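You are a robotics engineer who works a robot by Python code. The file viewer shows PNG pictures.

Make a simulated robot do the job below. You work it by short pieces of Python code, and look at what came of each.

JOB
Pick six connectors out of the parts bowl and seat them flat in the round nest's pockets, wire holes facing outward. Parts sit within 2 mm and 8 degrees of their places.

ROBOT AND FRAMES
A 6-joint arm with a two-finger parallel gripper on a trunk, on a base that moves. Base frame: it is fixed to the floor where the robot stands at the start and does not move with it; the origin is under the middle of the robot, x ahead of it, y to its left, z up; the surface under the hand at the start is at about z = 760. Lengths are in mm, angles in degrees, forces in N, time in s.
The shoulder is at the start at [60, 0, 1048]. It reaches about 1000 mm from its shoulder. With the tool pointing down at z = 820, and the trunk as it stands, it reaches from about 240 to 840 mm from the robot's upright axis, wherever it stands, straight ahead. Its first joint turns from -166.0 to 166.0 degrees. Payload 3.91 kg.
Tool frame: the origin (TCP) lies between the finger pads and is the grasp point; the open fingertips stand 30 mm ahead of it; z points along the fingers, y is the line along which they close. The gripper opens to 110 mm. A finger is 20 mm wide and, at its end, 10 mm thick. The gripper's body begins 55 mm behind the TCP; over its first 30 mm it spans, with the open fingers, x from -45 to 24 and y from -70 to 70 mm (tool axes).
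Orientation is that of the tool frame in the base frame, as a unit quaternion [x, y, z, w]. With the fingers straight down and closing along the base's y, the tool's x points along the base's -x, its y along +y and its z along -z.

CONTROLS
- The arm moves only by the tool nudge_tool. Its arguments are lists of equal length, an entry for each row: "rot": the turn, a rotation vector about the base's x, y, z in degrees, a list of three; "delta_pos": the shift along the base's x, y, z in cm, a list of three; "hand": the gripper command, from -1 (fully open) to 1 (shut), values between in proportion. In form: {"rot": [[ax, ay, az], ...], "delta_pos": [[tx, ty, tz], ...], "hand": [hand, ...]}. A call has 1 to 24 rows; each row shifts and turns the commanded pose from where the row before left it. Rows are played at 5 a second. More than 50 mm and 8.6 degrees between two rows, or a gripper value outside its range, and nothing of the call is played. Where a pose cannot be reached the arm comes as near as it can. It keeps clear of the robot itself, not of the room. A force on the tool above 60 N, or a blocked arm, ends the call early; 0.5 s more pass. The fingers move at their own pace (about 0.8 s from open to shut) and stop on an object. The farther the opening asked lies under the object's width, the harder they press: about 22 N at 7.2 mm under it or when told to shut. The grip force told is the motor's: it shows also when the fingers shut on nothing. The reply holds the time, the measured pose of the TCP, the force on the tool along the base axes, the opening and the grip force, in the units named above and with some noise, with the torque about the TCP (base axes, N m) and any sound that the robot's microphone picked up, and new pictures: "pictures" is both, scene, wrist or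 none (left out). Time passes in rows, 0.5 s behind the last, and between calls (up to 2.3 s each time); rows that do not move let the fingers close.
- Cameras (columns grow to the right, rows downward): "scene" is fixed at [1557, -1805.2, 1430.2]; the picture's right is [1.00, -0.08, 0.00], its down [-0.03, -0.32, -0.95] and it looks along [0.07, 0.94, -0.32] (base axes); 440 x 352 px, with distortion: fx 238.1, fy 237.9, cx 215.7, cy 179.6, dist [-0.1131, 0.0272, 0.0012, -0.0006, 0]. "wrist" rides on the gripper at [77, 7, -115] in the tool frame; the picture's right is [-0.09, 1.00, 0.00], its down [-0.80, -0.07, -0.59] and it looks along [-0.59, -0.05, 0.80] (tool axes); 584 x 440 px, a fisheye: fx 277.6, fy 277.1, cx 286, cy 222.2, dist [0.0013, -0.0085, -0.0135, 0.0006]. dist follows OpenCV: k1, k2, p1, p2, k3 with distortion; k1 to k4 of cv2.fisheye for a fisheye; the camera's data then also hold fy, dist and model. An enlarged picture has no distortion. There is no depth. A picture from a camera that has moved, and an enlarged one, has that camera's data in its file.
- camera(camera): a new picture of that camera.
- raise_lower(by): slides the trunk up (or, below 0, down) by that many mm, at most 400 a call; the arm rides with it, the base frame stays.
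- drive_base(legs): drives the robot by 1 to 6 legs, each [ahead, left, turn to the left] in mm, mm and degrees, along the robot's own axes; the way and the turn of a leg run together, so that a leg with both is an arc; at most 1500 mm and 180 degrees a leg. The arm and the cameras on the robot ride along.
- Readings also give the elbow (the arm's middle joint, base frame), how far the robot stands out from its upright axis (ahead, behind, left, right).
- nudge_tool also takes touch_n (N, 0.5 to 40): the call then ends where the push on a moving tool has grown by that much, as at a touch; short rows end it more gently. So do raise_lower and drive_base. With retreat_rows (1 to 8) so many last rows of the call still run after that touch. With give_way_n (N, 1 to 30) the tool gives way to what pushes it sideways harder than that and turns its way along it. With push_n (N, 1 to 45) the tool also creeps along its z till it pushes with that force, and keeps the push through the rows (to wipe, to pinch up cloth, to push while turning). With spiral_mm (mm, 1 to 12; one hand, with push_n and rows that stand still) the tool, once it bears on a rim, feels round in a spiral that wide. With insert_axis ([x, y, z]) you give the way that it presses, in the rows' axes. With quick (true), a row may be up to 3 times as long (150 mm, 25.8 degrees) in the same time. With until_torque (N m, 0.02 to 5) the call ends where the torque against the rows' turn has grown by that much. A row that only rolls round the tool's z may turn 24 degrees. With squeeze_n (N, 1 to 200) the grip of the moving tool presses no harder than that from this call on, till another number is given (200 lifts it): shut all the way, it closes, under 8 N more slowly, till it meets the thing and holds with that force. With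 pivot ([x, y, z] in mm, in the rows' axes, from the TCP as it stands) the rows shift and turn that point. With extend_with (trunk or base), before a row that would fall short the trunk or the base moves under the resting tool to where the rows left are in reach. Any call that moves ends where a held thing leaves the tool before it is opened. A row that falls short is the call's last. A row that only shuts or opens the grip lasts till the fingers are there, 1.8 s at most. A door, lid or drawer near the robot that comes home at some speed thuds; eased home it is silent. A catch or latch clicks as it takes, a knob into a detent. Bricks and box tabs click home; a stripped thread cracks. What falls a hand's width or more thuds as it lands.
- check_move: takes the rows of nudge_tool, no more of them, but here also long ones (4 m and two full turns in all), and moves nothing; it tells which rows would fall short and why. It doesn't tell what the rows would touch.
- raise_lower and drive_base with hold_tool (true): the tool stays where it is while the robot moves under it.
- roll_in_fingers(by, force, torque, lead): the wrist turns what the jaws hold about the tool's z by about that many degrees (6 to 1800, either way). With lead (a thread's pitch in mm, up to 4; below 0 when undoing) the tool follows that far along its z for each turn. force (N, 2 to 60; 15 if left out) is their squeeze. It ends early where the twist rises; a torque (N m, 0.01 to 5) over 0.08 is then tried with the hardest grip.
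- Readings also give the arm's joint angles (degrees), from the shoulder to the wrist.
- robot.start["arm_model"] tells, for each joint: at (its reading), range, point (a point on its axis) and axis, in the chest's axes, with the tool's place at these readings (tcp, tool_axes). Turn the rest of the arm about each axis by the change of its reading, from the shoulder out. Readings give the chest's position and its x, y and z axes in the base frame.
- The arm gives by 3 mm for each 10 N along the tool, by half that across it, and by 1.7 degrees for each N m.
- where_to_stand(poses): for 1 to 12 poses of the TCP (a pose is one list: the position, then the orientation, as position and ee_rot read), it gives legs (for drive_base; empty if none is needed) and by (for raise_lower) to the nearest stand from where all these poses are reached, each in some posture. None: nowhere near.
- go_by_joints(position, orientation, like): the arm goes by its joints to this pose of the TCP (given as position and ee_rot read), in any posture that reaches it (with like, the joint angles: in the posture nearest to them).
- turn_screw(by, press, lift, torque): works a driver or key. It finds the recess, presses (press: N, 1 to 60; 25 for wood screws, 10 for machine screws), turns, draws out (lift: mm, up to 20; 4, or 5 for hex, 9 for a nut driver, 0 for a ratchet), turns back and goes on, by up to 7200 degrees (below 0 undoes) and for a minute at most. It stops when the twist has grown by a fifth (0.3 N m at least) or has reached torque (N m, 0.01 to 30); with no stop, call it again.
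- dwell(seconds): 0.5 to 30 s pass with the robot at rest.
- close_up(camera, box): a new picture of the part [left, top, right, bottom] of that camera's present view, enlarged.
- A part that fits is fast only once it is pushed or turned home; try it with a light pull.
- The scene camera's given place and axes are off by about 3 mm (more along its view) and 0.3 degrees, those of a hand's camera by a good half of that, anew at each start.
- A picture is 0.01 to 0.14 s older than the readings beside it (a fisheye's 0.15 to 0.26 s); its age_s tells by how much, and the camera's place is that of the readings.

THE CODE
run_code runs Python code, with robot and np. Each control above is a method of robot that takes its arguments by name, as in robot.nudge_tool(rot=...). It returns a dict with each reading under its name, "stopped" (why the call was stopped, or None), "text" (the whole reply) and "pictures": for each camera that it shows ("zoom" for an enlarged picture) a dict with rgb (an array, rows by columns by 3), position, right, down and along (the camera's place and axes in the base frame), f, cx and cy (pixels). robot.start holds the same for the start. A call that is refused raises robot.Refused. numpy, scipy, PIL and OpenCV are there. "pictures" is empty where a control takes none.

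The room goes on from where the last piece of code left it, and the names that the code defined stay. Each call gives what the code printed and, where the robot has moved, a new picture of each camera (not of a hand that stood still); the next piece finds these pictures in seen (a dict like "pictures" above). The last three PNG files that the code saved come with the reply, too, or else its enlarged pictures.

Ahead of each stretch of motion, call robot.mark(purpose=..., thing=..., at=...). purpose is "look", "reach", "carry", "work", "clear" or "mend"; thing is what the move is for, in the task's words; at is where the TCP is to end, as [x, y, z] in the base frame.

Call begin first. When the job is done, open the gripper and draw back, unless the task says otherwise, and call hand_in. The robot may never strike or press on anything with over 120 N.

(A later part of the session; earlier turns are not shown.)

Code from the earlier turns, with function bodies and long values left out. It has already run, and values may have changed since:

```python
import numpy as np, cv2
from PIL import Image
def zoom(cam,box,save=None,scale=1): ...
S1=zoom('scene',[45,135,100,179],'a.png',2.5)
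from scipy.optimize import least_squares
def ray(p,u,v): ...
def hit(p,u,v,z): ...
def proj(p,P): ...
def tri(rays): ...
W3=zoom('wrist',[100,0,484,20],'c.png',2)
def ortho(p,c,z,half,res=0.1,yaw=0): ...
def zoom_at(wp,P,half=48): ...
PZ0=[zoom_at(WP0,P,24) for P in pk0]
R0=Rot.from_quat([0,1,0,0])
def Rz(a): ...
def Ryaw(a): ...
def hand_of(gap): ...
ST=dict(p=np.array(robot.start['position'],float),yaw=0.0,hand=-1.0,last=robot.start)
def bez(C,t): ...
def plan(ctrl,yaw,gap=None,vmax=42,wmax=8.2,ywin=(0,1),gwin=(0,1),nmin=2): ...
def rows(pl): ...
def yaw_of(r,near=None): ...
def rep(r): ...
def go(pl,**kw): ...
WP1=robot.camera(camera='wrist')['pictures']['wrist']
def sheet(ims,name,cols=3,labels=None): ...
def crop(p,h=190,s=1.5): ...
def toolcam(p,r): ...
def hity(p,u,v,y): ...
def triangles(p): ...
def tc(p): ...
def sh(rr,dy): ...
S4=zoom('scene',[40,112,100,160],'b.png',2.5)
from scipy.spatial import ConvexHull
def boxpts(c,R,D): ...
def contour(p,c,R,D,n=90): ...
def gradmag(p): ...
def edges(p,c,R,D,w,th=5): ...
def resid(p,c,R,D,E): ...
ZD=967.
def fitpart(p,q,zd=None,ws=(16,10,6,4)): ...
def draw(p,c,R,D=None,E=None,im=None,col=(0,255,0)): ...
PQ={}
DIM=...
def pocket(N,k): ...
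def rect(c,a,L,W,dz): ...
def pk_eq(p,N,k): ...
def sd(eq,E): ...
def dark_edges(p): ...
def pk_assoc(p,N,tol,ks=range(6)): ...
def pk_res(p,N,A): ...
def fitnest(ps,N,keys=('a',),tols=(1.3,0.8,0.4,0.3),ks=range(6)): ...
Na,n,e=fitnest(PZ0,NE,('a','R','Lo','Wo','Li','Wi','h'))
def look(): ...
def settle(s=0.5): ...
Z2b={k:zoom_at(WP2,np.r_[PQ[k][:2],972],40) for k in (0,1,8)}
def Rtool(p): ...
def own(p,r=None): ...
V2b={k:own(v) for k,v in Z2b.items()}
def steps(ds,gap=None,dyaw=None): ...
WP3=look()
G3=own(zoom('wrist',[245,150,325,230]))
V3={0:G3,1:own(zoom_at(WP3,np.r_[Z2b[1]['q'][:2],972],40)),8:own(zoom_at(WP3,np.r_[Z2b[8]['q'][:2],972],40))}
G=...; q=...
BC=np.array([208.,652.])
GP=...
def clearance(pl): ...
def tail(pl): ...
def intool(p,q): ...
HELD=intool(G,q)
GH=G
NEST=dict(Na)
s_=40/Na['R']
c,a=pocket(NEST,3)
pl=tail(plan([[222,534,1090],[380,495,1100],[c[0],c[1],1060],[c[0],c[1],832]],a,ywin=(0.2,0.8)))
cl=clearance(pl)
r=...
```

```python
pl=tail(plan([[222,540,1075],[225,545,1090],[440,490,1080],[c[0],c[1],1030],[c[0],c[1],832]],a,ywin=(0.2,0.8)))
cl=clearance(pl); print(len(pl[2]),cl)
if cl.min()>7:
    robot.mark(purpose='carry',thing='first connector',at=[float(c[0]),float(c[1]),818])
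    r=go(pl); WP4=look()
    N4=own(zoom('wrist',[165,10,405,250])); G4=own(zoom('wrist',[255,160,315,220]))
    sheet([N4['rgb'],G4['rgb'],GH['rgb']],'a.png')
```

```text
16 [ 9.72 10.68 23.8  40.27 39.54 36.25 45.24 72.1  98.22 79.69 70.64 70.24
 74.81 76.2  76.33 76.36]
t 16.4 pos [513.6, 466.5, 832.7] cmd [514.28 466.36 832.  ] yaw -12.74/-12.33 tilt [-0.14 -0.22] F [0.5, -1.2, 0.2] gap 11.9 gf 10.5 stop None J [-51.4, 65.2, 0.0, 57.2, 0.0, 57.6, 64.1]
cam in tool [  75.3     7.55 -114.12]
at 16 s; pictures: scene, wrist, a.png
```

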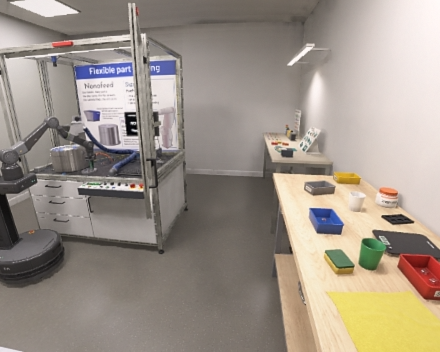

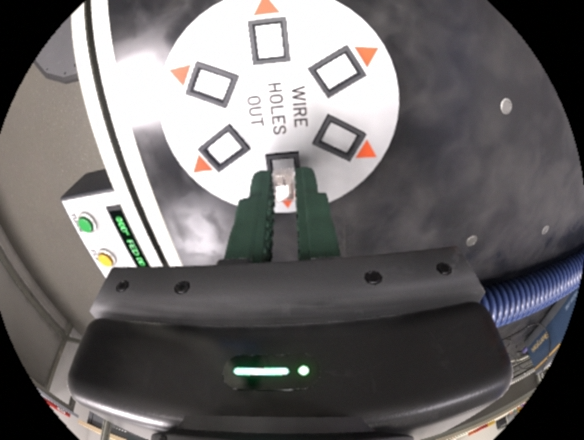

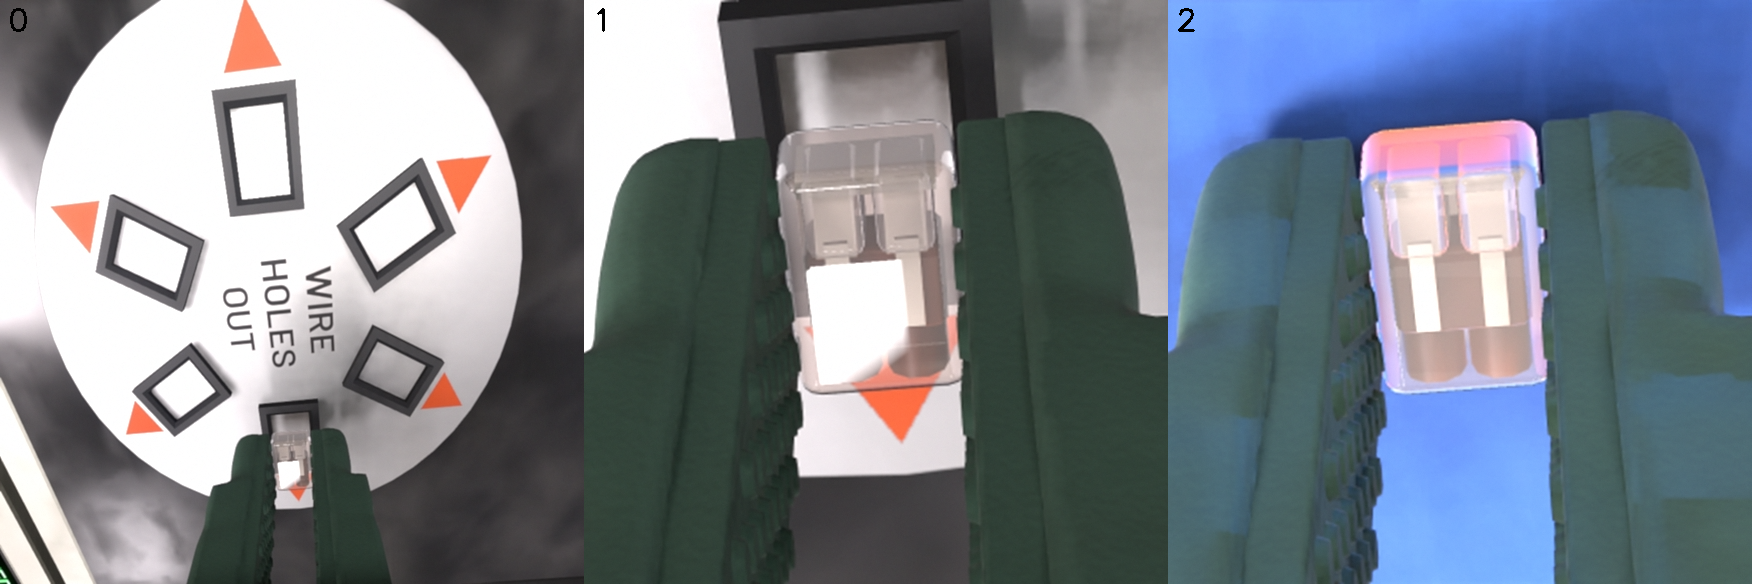

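```python
def nestviews(wp,ks=range(6)):
    w=own(wp); return [own(zoom_at(w,pocket(NEST,k)[0],45)) for k in ks]
def drawnest(p,N,im=None):
    im=np.ascontiguousarray(p['rgb'].copy()) if im is None else im
    for k in range(6):
        c,a=pocket(N,k)
        for L,W,dz in((N['Lo'],N['Wo'],N['h']),(N['Li'],N['Wi'],0)):
            cv2.polylines(im,[(proj(p,rect(c,a,L,W,dz))*16).astype(np.int32)],True,(0,255,255),1,cv2.LINE_AA,4)
    return im
def pk_eq(p,N,k):
    c,a=pocket(N,k)
    o=ConvexHull(proj(p,np.vstack([rect(c,a,N['Lo'],N['Wo'],0),rect(c,a,N['Lo'],N['Wo'],N['h'])]))).equations
    i=np.vstack([ConvexHull(proj(p,rect(c,a,N['Li']+ex,N['Wi']+ex,dz))).equations for dz,ex in((0,0),(N['h1'],0),(N['h'],2*N['ch']))])
    return o,i
NEST.update(h1=2.0,ch=1.0)
NV4=nestviews(WP4)
Nf,n,e=fitnest([N4],NEST,('a','z'),tols=(2,1.5,1,0.6,0.4)); print(Nf,n,e)
Nf,n,e=fitnest(NV4,Nf,('a','z','Lo','Wo','Li','Wi','h','h1','ch'),tols=(0.7,0.4,0.3)); print(Nf,n,e)
N0f,n,e=fitnest([own(p,robot.start) for p in PZ0],dict(Nf,c=NEST['c'],z=788),('a','z'),tols=(1,0.7,0.4,0.3)); print(N0f,n,e)
c,a=pocket(Nf,3); pc=G4['tcp']+Rtool(G4).apply(HELD)
print('pocket',c,a,'part',pc,'yaw',yaw_of(r))
sheet([drawnest(p,Nf) for p in NV4],'a.png')
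Image.fromarray(NV4[0]['rgb']).resize((1168,1168),Image.BICUBIC).save('b.png')
```

```text
{'c': array([473.46, 474.42]), 'z': 790.1718335822609, 'a': -12.43133828534907, 'R': 40.0, 'Lo': 25.64746456801241, 'Wo': 20.13550393566817, 'Li': 18.852981409555742, 'Wi': 13.420583459817943, 'h': 3.9033760902411254, 'h1': 2.0, 'ch': 1.0} 3497 0.18080740464955625
{'c': array([473.48, 474.45]), 'z': 790.3870210783535, 'a': -12.443185957277212, 'R': 40.0, 'Lo': 25.71746926544112, 'Wo': 20.175178342132806, 'Li': 18.6601895576992, 'Wi': 13.164067052134769, 'h': 3.7788520369430096, 'h1': 2.575706410460842, 'ch': 1.0} 11895 0.20559561901859524
{'c': array([475.04, 475.03]), 'z': 788.3274702628519, 'a': -12.325503316272636, 'R': 40.0, 'Lo': 25.71746926544112, 'Wo': 20.175178342132806, 'Li': 18.6601895576992, 'Wi': 13.164067052134769, 'h': 3.7788520369430096, 'h1': 2.575706410460842, 'ch': 1.0} 17979 0.1504424172704546
pocket [512.54 465.83 790.39] -12.443185957277223 part [513.77 465.81 806.8 ] yaw -12.743830361743875
at 16 s; pictures: a.png, b.png
```

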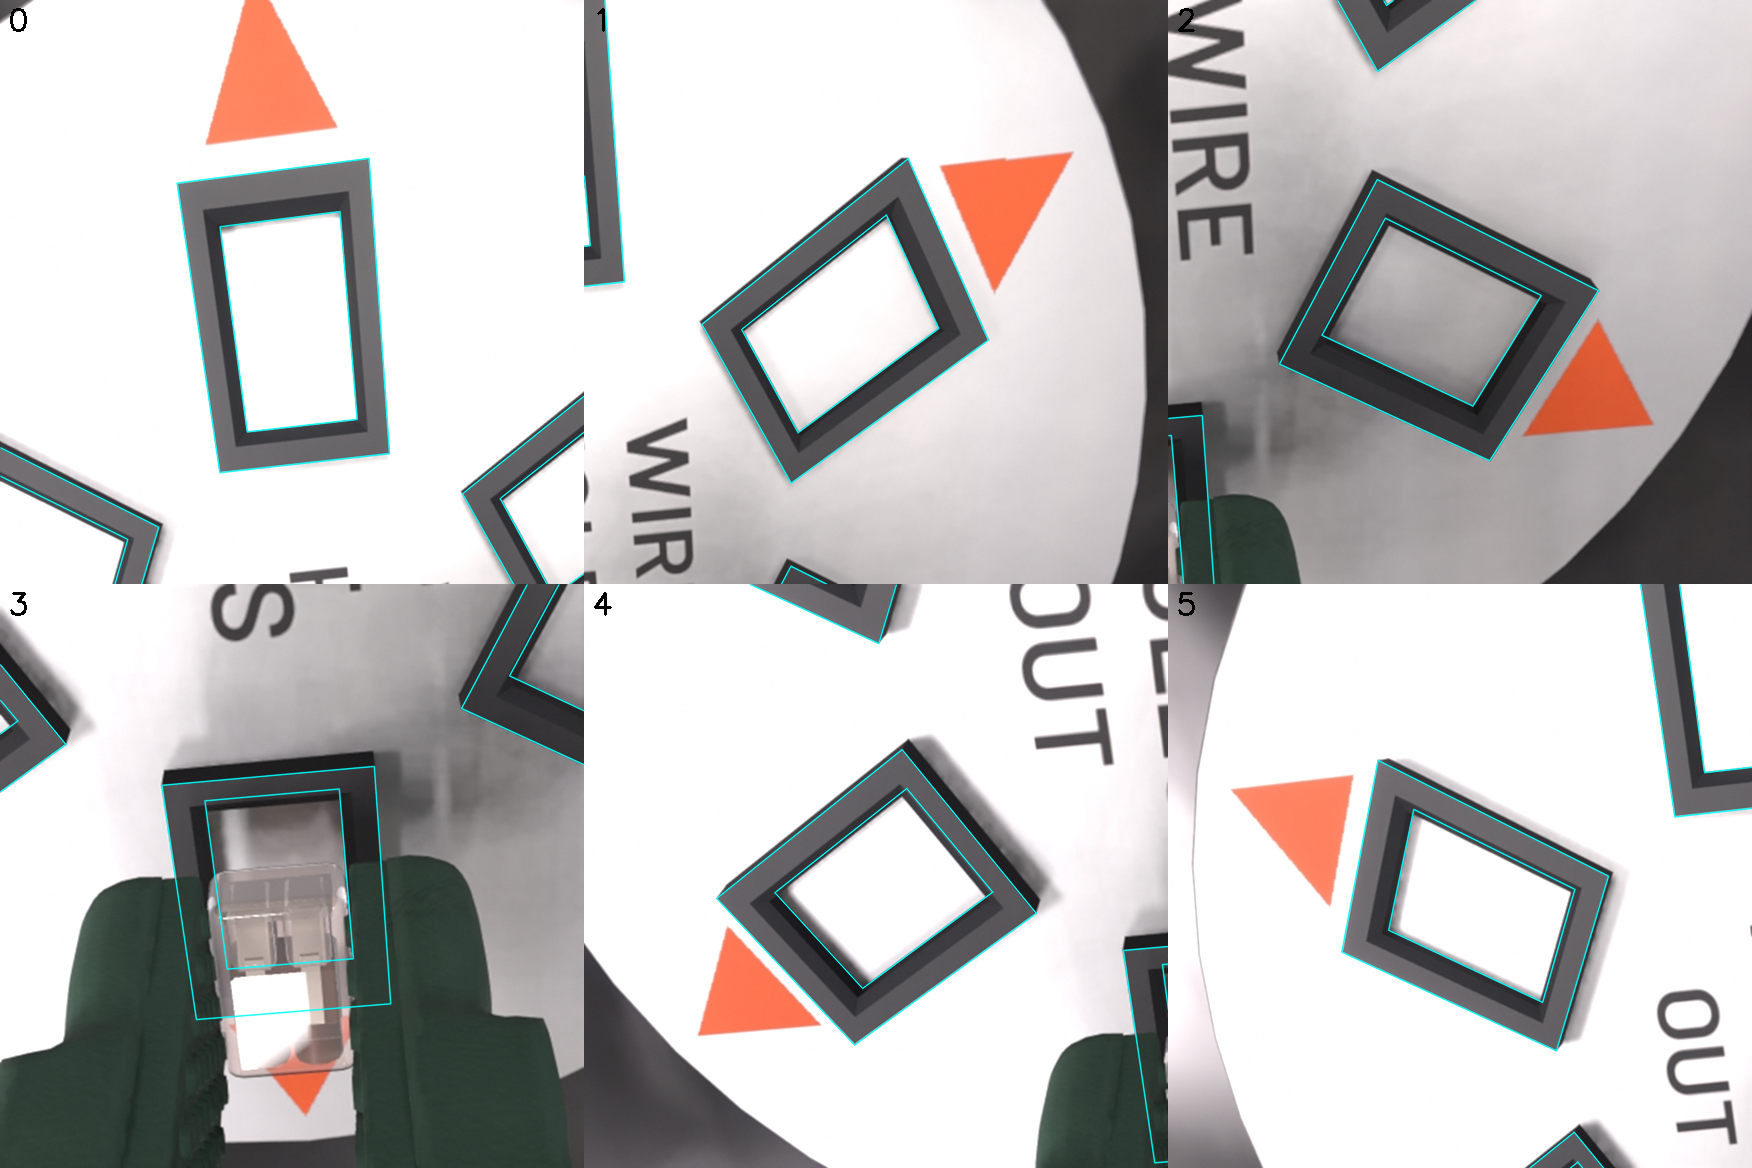

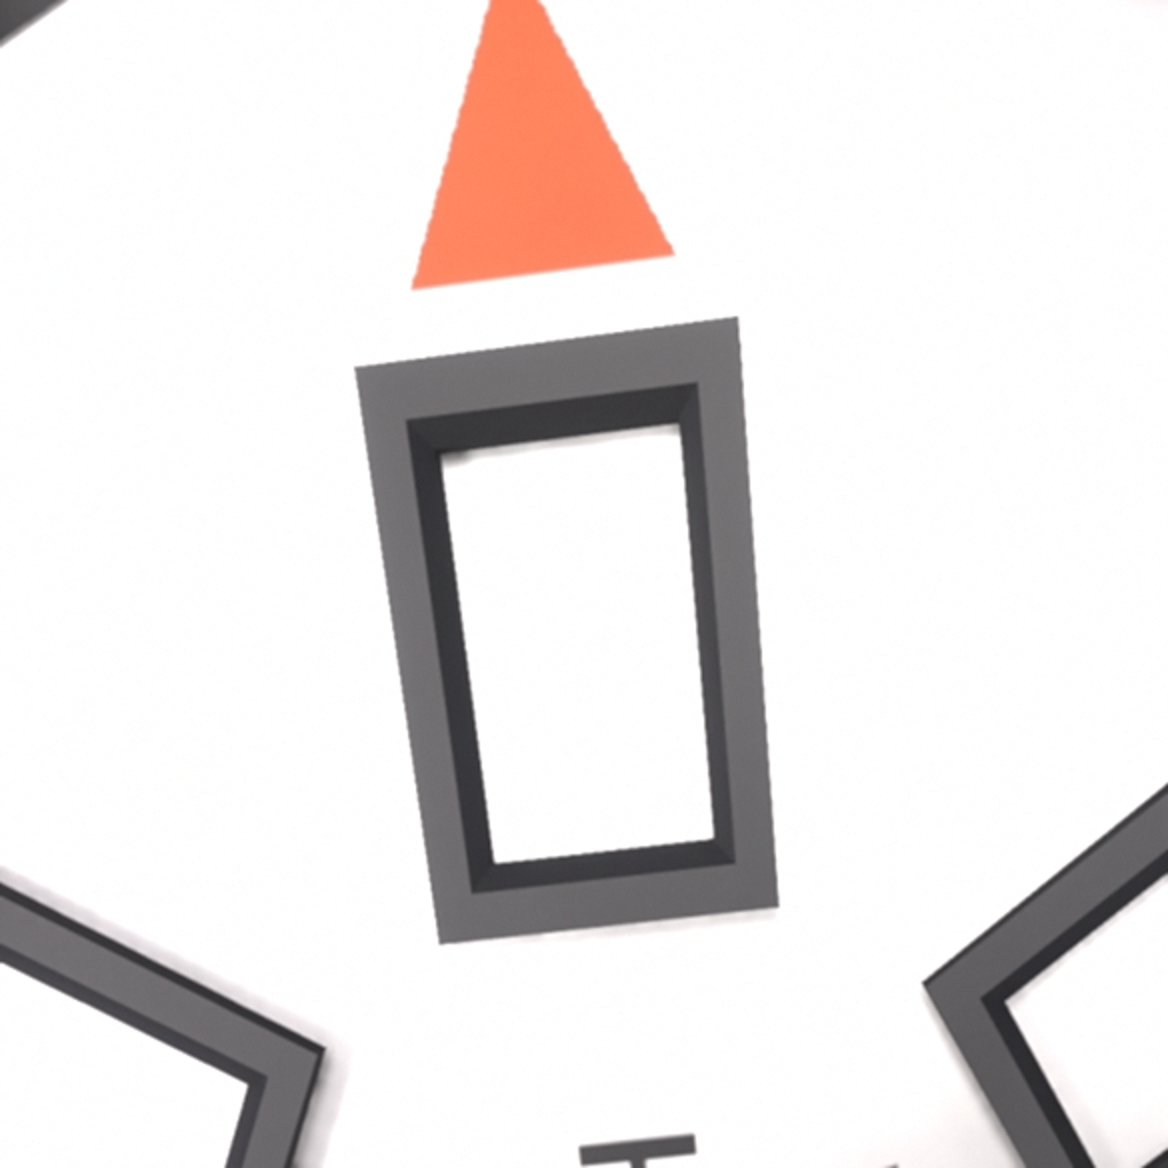

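```python
NEST=Nf
def measure_nest(k,tols=(2,1.5,1,0.6,0.4),ks=range(6)):
    p=own(zoom('wrist',[165,10,405,250]))
    N,n,e=fitnest([p],NEST,('a','z'),tols=tols,ks=ks)
    c,a=pocket(N,k); pc=p['tcp']+Rtool(p).apply(HELD)
    M=(Rtool(p)*R0.inv()).as_matrix(); y=np.degrees(np.arctan2(M[1,0],M[0,0])); da=(a-y+90)%180-90
    print('nest',N['c'],round(N['z'],2),round(N['a'],2),n,round(e,2),'| pocket-part',(c-pc)[:2],'drop %.2f dyaw %.2f'%(pc[2]-DIM[2]/2-c[2],da))
    return p,N,(c-pc)[:2],pc[2]-DIM[2]/2-c[2],da
r=go(steps([[-1.0,0.1,-3],[-0.5,0,-2],[0,0,0]],dyaw=[0.2,0.1,0]))
p,N,d,drop,da=measure_nest(3)
```

```text
t 17.1 pos [512.7, 466.9, 827.4] cmd [512.78 466.46 827.  ] yaw -12.40/-12.03 tilt [-0.02 -0.23] F [-1.6, 0.7, 0.1] gap 11.9 gf 10.5 stop None J [-51.5, 65.5, 0.0, 57.5, 0.0, 57.2, 63.8]
nest [474.74 474.23] 787.44 -11.89 3391 0.23 | pocket-part [ 1.06 -0.17] drop 9.26 dyaw 0.35
at 17 s; pictures: scene, wrist, 093_zoom.png
```

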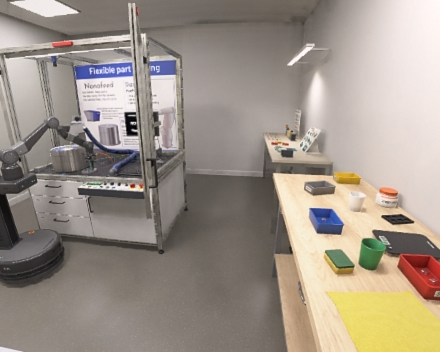

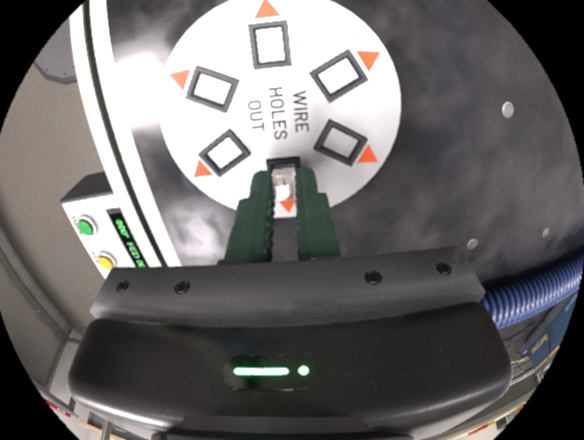

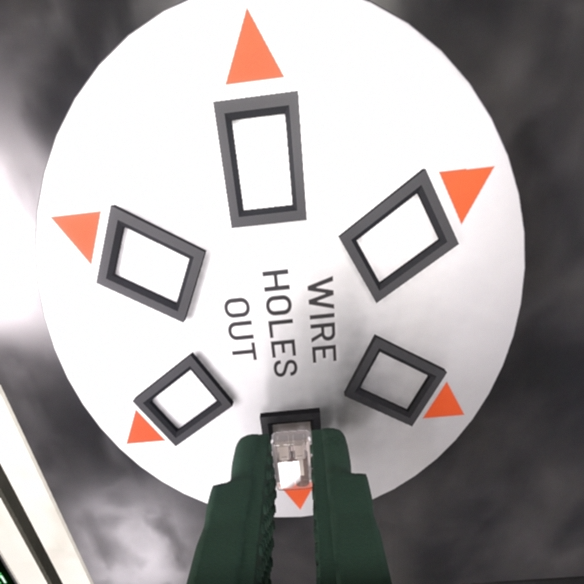

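```python
r=settle(); p,N,d,drop,da=measure_nest(3); print(toolcam(dict(p,position=p['given']),r)['position'])
```

```text
t 17.6 pos [512.6, 466.9, 827.4] cmd [512.78 466.46 827.  ] yaw -12.17/-12.03 tilt [-0.15 -0.33] F [-0.3, 0.0, 0.9] gap 11.9 gf 10.7 stop None J [-51.5, 65.5, 0.0, 57.5, 0.0, 57.2, 63.8]
nest [475.55 474.7 ] 788.98 -12.37 3291 0.18 | pocket-part [ 1.91 -0.02] drop 7.72 dyaw -0.15
[  77.14    5.7  -114.03]
at 18 s; pictures: scene, wrist, 096_zoom.png
```

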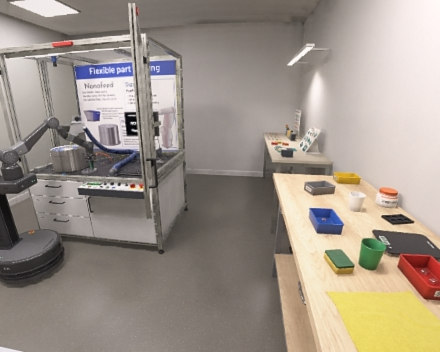

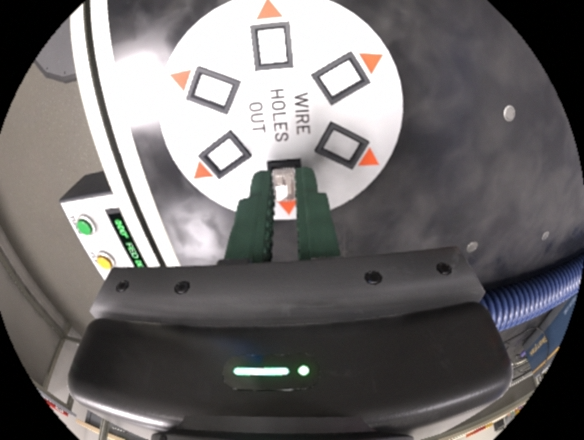

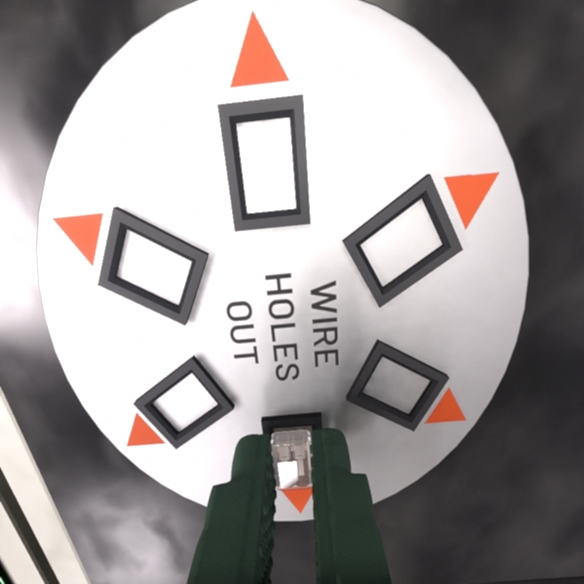

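```python
NEST=dict(N)
r=go(steps([[1.8,0,-1.2],[0,0,-1.5],[0,0,-1.5],[0,0,-1.2],[0,0,-1],[0,0,-0.8],[0,0,-0.6],[0,0,-0.5]]),touch_n=4)
r=settle()
p,N,d,drop,da=measure_nest(3)
G5=own(zoom('wrist',[255,150,315,210]))
sheet([p['rgb'],drawnest(G5,N),G5['rgb']],'a.png')
```

```text
t: 19.4
position: [515.1, 465.8, 821.1]
ee_rot: [0.106, 0.994, -0.002, -0.001]
wrist_force: [2.1, -0.2, -0.3]
moment: [0.04, -0.02, 0.0]
finger_gap: 11.9
grasp_force: 10.6
joint angles: [-51.5, 66.2, 0.0, 57.1, 0.0, 56.8, 63.7]
elbow: [294.7, 295.0, 1269.0]
joints allow a turn about the tool's z of: [100.0, -230.0]
trunk travel left (down, up): [-463.0, 77.0]
robot x, y, heading: [0.4, 1.0, -0.1]
stands out: [565.0, 280.0, 566.0, 280.0]
chest position: [1.3, 2.0, 1048.1]
chest axes: [[1.0, -0.0001, -0.0011], [0.0001, 1.0, -0.0019], [0.0011, 0.0019, 1.0]]
stopped in row 6: the force on the tool changed by as much as was asked; the commanded pose now lies on the row's line, as far along as the tool got
t 19.4 pos [515.1, 465.8, 821.1] cmd [515.1 465.8 821.1] yaw -12.17/-12.17 tilt [-0.14 -0.22] F [2.1, -0.2, -0.3] gap 11.9 gf 10.6 stop stopped in row 6: the force on the tool changed by as much as was asked; the commanded pose now lies on the row's line, as far along as the tool got J [-51.5, 66.2, 0.0, 57.1, 0.0, 56.8, 63.7]
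t 19.9 pos [515.0, 465.9, 821.1] cmd [515.1 465.8 821.1] yaw -12.17/-12.17 tilt [-0.14 -0.22] F [0.5, 0.1, 0.8] gap 11.9 gf 10.8 stop None J [-51.5, 66.2, 0.0, 57.1, 0.0, 56.8, 63.7]
nest [476.32 473.4 ] 788.89 -12.34 3519 0.22 | pocket-part [ 0.3  -0.28] drop 1.51 dyaw -0.14
at 20 s; pictures: scene, wrist, a.png
```

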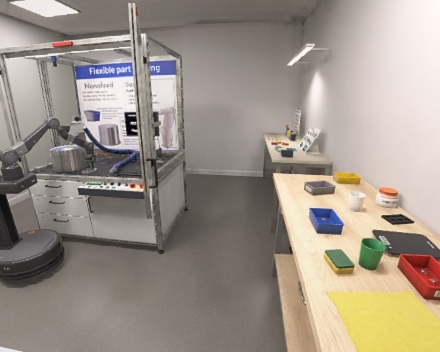

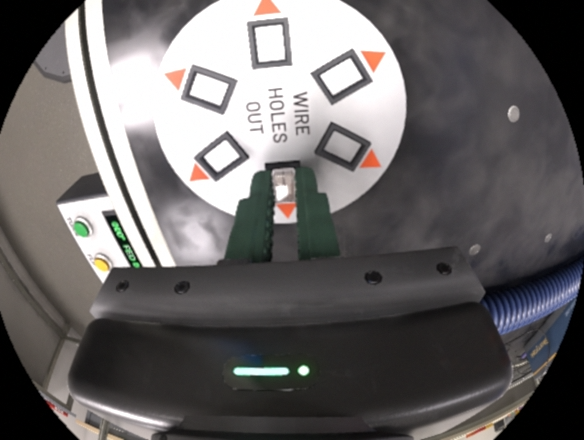

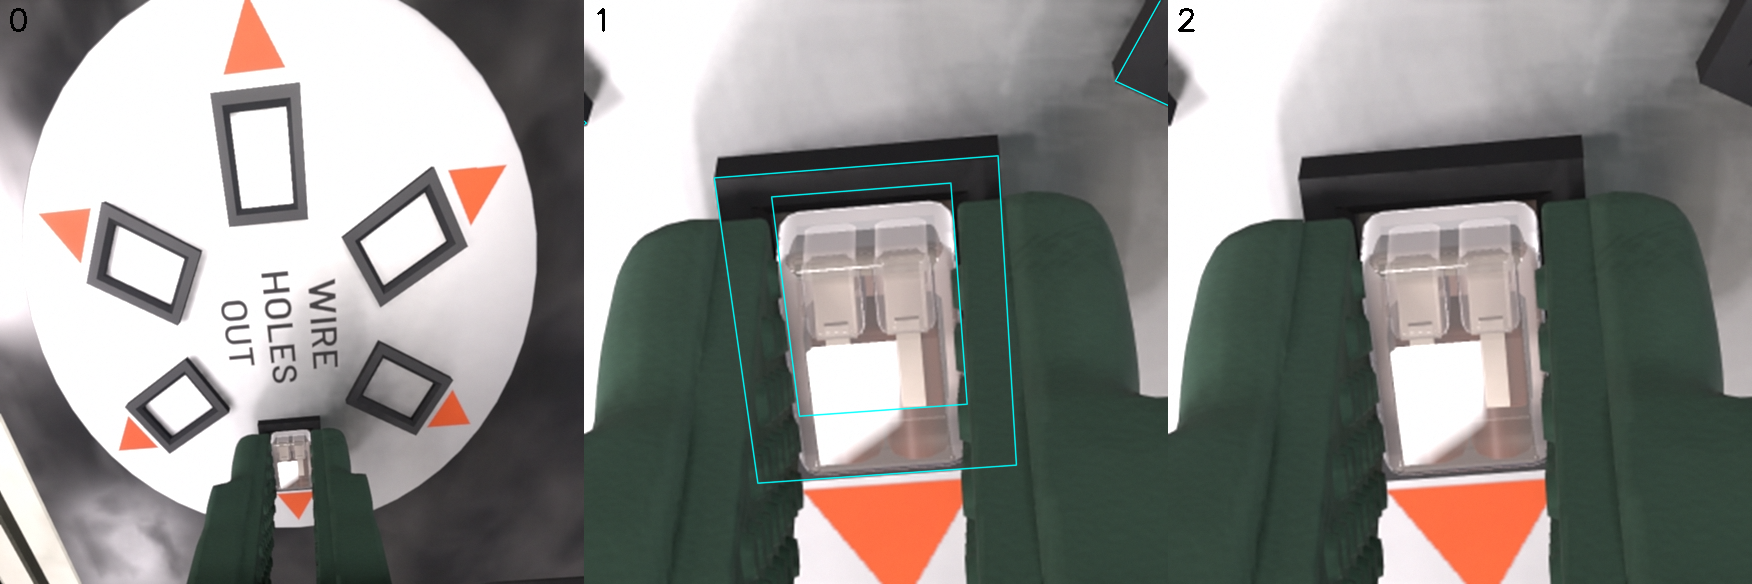

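```python
r=go(steps([[0.3,-0.2,-0.6],[0,0,-0.6],[0,0,-0.5],[0,0,-0.5]]))
r=settle()
p,N,d,drop,da=measure_nest(3)
G5=own(zoom('wrist',[255,150,315,210]))
sheet([p['rgb'],drawnest(G5,N),G5['rgb']],'a.png'); print(r['text'])
```

```text
t 20.8 pos [514.1, 467.4, 819.8] cmd [515.4 465.6 818.9] yaw -12.17/-12.17 tilt [-0.14 -0.22] F [0.8, 0.4, 2.5] gap 11.9 gf 10.8 stop None J [-51.4, 66.4, 0.0, 57.0, 0.0, 56.7, 63.6]
t 21.3 pos [514.1, 467.3, 819.7] cmd [515.4 465.6 818.9] yaw -12.17/-12.17 tilt [-0.14 -0.22] F [0.9, -0.5, 1.9] gap 11.9 gf 11.0 stop None J [-51.4, 66.4, 0.0, 57.0, 0.0, 56.7, 63.6]
nest [474.56 475.05] 788.48 -12.35 3576 0.24 | pocket-part [-0.61 -0.09] drop 0.52 dyaw -0.14
t: 21.3
position: [514.1, 467.3, 819.7]
ee_rot: [0.106, 0.994, -0.002, -0.001]
wrist_force: [0.9, -0.5, 1.9]
mean force: [1.32, -0.44, 2.66]
moment: [0.04, -0.03, 0.0]
finger_gap: 11.9
grasp_force: 11.0
joint angles: [-51.4, 66.4, 0.0, 57.0, 0.0, 56.7, 63.6]
elbow: [291.7, 289.3, 1265.3]
trunk travel left (down, up): [-463.0, 77.0]
robot x, y, heading: [0.4, 1.0, -0.1]
stands out: [566.0, 280.0, 565.0, 280.0]
chest position: [1.2, 1.9, 1048.1]
chest axes: [[1.0, 0.0, -0.0011], [0.0, 1.0, -0.0018], [0.0011, 0.0018, 1.0]]
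at 21 s; pictures: scene, wrist, a.png
```

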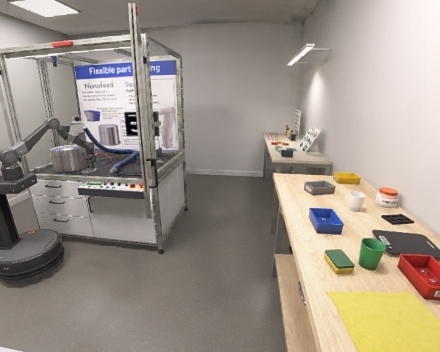

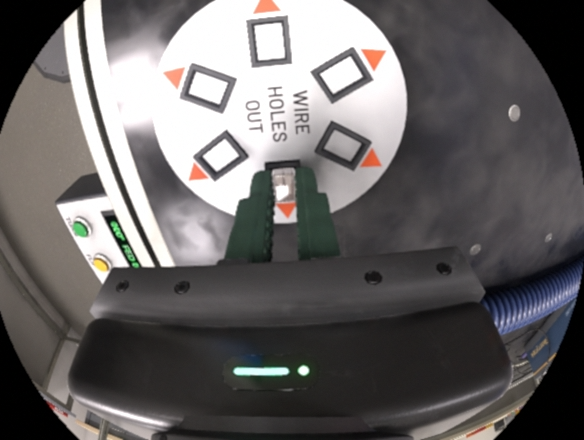

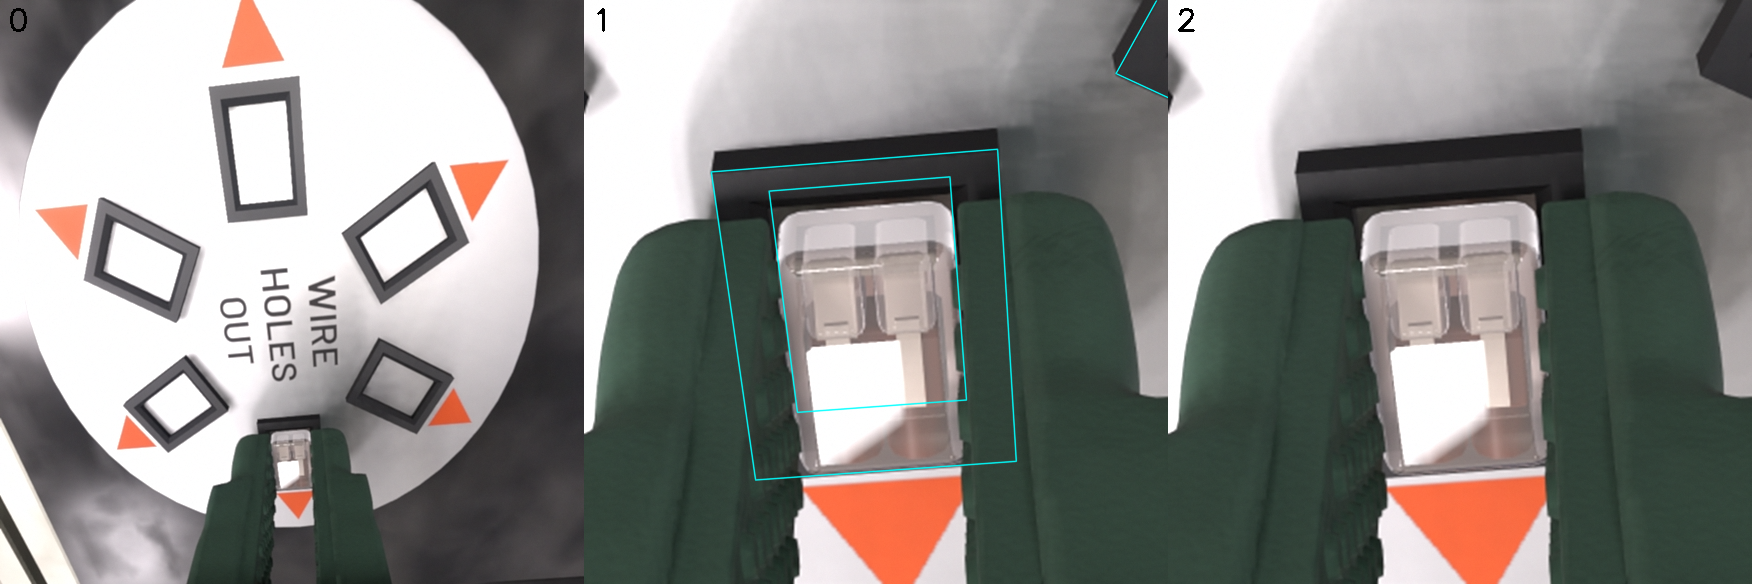

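```python
S5=zoom('scene',[55,112,105,152],'a.png',2.8)
S6=zoom('scene',[60,135,110,175],'b.png',2.8)
print({k:(v if k!='rgb' else v.shape) for k,v in S5.items()})
print(hit(W3,140/2,0,765),hit(W3,325/2,940/2,765))
print(tri([ray(W3,515/2,560/2),ray(S1,728/2.5,695/2.5)]))
```

```text
{'position': array([ 1557. , -1805.2,  1430.2]), 'right': array([ 1.  , -0.08,  0.  ]), 'down': array([-0.03, -0.32, -0.95]), 'along': array([ 0.07,  0.94, -0.32]), 'f': 1838.3, 'cx': 1316.3, 'cy': 563.2, 'age_s': 0.045, 'rgb': (351, 440, 3)}
[195.85 415.62 765.  ] [587.44 334.53 765.  ]
(array([361.07, 534.03, 765.57]), [np.float64(3.533480382969867), np.float64(3.5334803829698402)])
at 21 s; pictures: a.png, b.png
```

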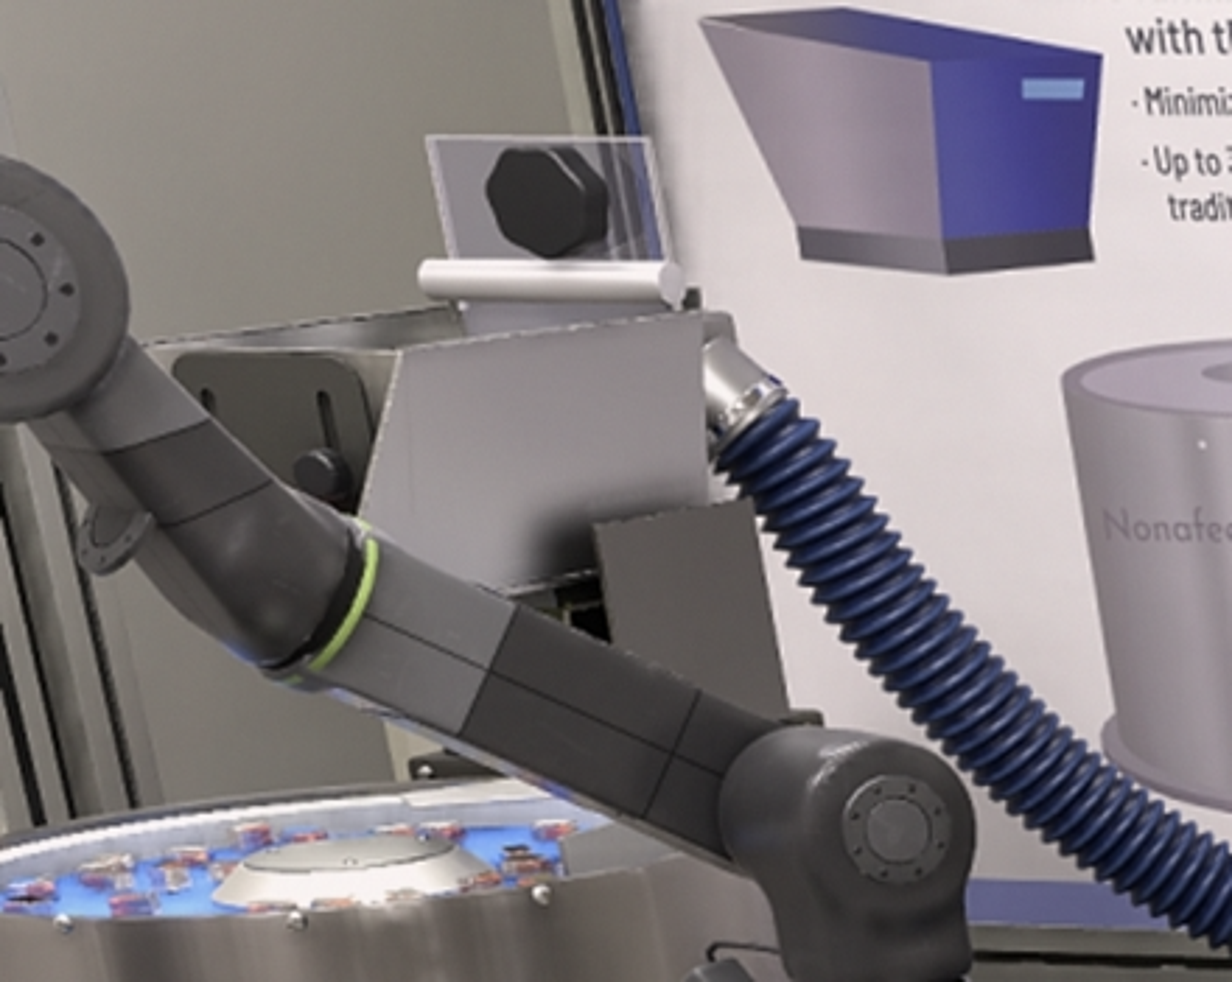

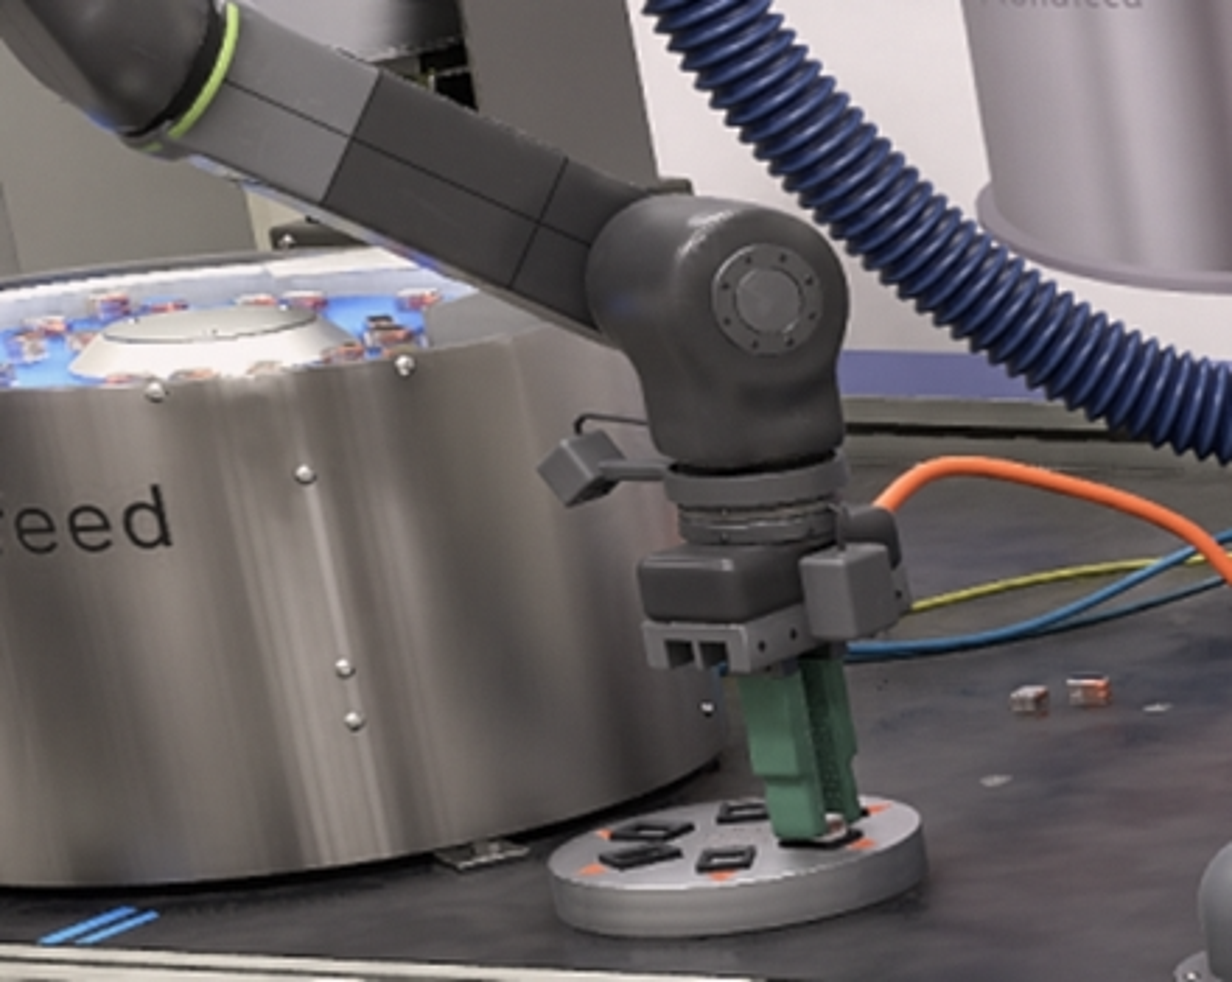

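```python
ex=np.array([np.cos(np.radians(-12.3)),np.sin(np.radians(-12.3)),0]); ey=np.array([-ex[1],ex[0],0]); B3=np.r_[BC,0]
def loc(P): return np.array([(P-B3)@ex,(P-B3)@ey,P[2]])
def hp(p,u,v,n,val):
    o,d=ray(p,u/2.5,v/2.5); return loc(o+d*(val-(o-B3)@n)/(d@n))
print('foot',loc(hit(S1,888/2.5,506/2.5,764)))
print('hub top centre',hp(S4,538,647,ey,0))
for yy in (190,220,250,280,310):
    print(yy,'plate',hp(S4,580,585,ey,yy),'spring',hp(S4,615,535,ey,yy),hp(S4,693,535,ey,yy))
for yy in (0,40,80,120,160):
    print(yy,'lip',hp(S1,345,88,ey,yy),hp(S1,490,90,ey,yy))
for yy in (380,420,460,500,540):
    print(yy,'back',hp(S4,590,220,ey,yy),hp(S4,775,225,ey,yy))
for xx in (-40,-20,0,20,40,60):
    print(xx,'side',hp(S4,535,470,ex,xx),hp(S4,570,275,ex,xx),hp(S4,792,248,ex,xx))
```

```text
foot [-21.01 336.77 764.  ]
hub top centre [  5.99  -0.   980.41]
190 plate [-117.7   190.    983.37] spring [ -83.98  190.   1017.92] [ -26.21  190.   1019.19]
220 plate [-143.21  220.    977.55] spring [-109.06  220.   1012.55] [ -50.53  220.   1013.84]
250 plate [-168.73  250.    971.73] spring [-134.13  250.   1007.18] [ -74.86  250.   1008.48]
280 plate [-194.25  280.    965.91] spring [-159.21  280.   1001.81] [ -99.18  280.   1003.13]
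310 plate [-219.76  310.    960.09] spring [-184.29  310.    996.44] [-123.51  310.    997.78]
0 lip [ -50.35   -0.   1085.61] [  39.02   -0.   1086.29]
40 lip [ -86.16   40.   1079.09] [   4.91   40.   1079.78]
80 lip [-121.96   80.   1072.57] [ -29.21   80.   1073.27]
120 lip [-157.77  120.   1066.05] [ -63.32  120.   1066.76]
160 lip [-193.57  160.   1059.53] [ -97.44  160.   1060.26]
380 back [-212.54  380.   1207.36] [ -69.81  380.   1205.51]
420 back [-245.49  420.   1203.79] [-100.47  420.   1201.91]
460 back [-278.44  460.   1200.21] [-131.14  460.   1198.31]
500 back [-311.39  500.   1196.64] [-161.8  500.  1194.7]
540 back [-344.35  540.   1193.06] [-192.46  540.   1191.1 ]
-40 side [ -40.     80.94 1077.88] [ -40.    143.84 1193.73] [ -40.    353.83 1192.38]
-20 side [ -20.     57.62 1081.63] [ -20.    119.85 1196.25] [ -20.    327.6  1194.91]
0 side [  -0.     34.29 1085.37] [   0.     95.85 1198.76] [  -0.    301.37 1197.44]
20 side [  20.     10.97 1089.12] [  20.     71.86 1201.27] [  20.    275.15 1199.97]
40 side [  40.    -12.36 1092.86] [  40.     47.86 1203.79] [  40.    248.92 1202.49]
60 side [  60.    -35.68 1096.61] [  60.     23.87 1206.3 ] [  60.    222.69 1205.02]
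at 21 s; pictures: none, as the robot has not moved
```

```python
print([hit(WP1,u,v,764) for u,v in [(487,20),(497,100),(497,200),(480,270)]])
print('finger clear of wall for part 4:',[round(float(np.linalg.norm((Ryaw(22.6).apply([x,y,0]))[:2]+PQ[4][:2]-[206,653])),1) for x in(-10,10) for y in(-22,22)])
robot.mark(purpose='clear',thing='first connector',at=[515,466,850])
r=go(steps([[0,0,0.3]],gap=22))
print(r['finger_gap'])
```

```text
[array([-184.92,  573.54,  764.  ]), array([-147.97,  724.05,  764.  ]), array([-113.03,  952.71,  764.  ]), array([ -53.86, 1177.91,  764.  ])]
finger clear of wall for part 4: [122.9, 137.3, 142.7, 155.2]
t 22.1 pos [514.7, 466.9, 818.7] cmd [515.4 465.6 819.2] yaw -12.17/-12.17 tilt [-0.15 -0.33] F [0.2, -0.2, -0.3] gap 22.0 gf 0.0 stop None J [-51.4, 66.5, 0.0, 57.0, 0.0, 56.7, 63.7]
22.0
at 22 s; pictures: scene, wrist
```

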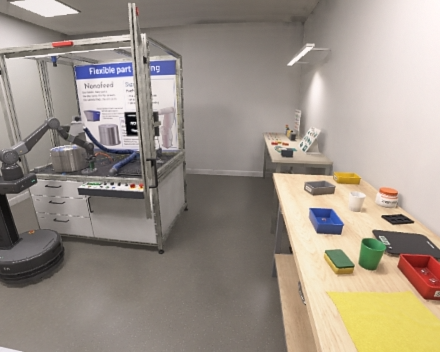

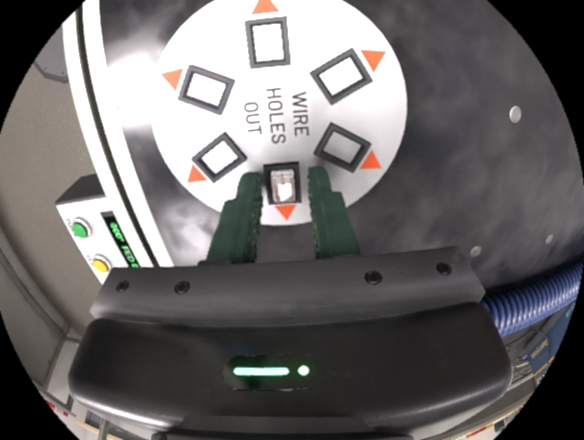

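```python
def seatview(k,name='a.png'):
    p,N,d,drop,da=measure_nest(k)
    c,a=pocket(N,k); G=own(zoom_at(own(robot.camera(camera='wrist')['pictures']['wrist']),c+[0,0,5],30))
    sheet([p['rgb'],draw(G,c+[0,0,DIM[2]/2],Rz(a)),G['rgb']],name); return N
seatview(3)
# disc edge in view 1
Eo=[(52,600),(80,770),(200,985),(400,1105),(600,1126),(800,1075),(1000,925),(70,450),(150,260)]
pts=np.array([[212+(u-600)*.3,650-(v-600)*.3] for u,v in Eo])
f=least_squares(lambda q:np.hypot(pts[:,0]-q[0],pts[:,1]-q[1])-q[2],[206,653,158]);print(f.x,f.fun)
q=PQ[4]; tgt=q[:2]+3*np.array([np.cos(np.radians(q[2])),np.sin(np.radians(q[2]))])+[0,1]
s0=ST['p']
pl=plan([[s0[0],s0[1],1050],[480,470,1110],[130,560,1060],[tgt[0],tgt[1],1075],[tgt[0],tgt[1],1024]],q[2],gap=20,ywin=(0.15,0.85),gwin=(0.3,1))
print(len(pl[2]),clearance(pl)); print(np.c_[pl[0],pl[1]])
print(robot.check_move(**rows(pl))['text'])
```

```text
nest [475.48 473.91] 789.02 -12.37 3701 0.23 | pocket-part [-0.3  -0.82] drop -1.02 dyaw -0.13
[205.67 651.67 160.34] [-2.26 -1.67  2.91  1.96 -0.74 -1.64  0.26 -1.64  2.82]
18 [ 77.68  76.92  74.07  73.81  84.07 102.72  79.64  49.39  35.38  36.44
  41.02  43.17  53.22  63.05  56.99  35.17  12.65   0.  ]
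[[ 515.4   465.6   819.2   -12.17]
 [ 515.32  465.61  834.95  -12.17]
 [ 514.51  465.75  866.44  -12.17]
 [ 511.11  466.42  907.22  -12.17]
 [ 502.97  468.24  947.26  -12.17]
 [ 487.05  472.12  984.66  -11.76]
 [ 461.54  478.85 1015.72   -9.95]
 [ 428.74  488.15 1037.85   -7.06]
 [ 392.44  499.12 1052.21   -3.64]
 [ 354.84  511.2  1061.13   -0.02]
 [ 316.86  524.15 1066.36    3.65]
 [ 278.88  537.93 1068.98    7.31]
 [ 241.1   552.56 1069.63   10.9 ]
 [ 203.66  568.16 1068.63   14.38]
 [ 166.74  584.94 1066.06   17.68]
 [ 130.62  603.26 1061.56   20.61]
 [  96.23  623.75 1053.42   22.53]
 [  74.64  640.42 1038.62   22.6 ]
 [  71.31  644.03 1024.     22.6 ]]
every row is in reach
at 22 s; pictures: scene, wrist, a.png
```

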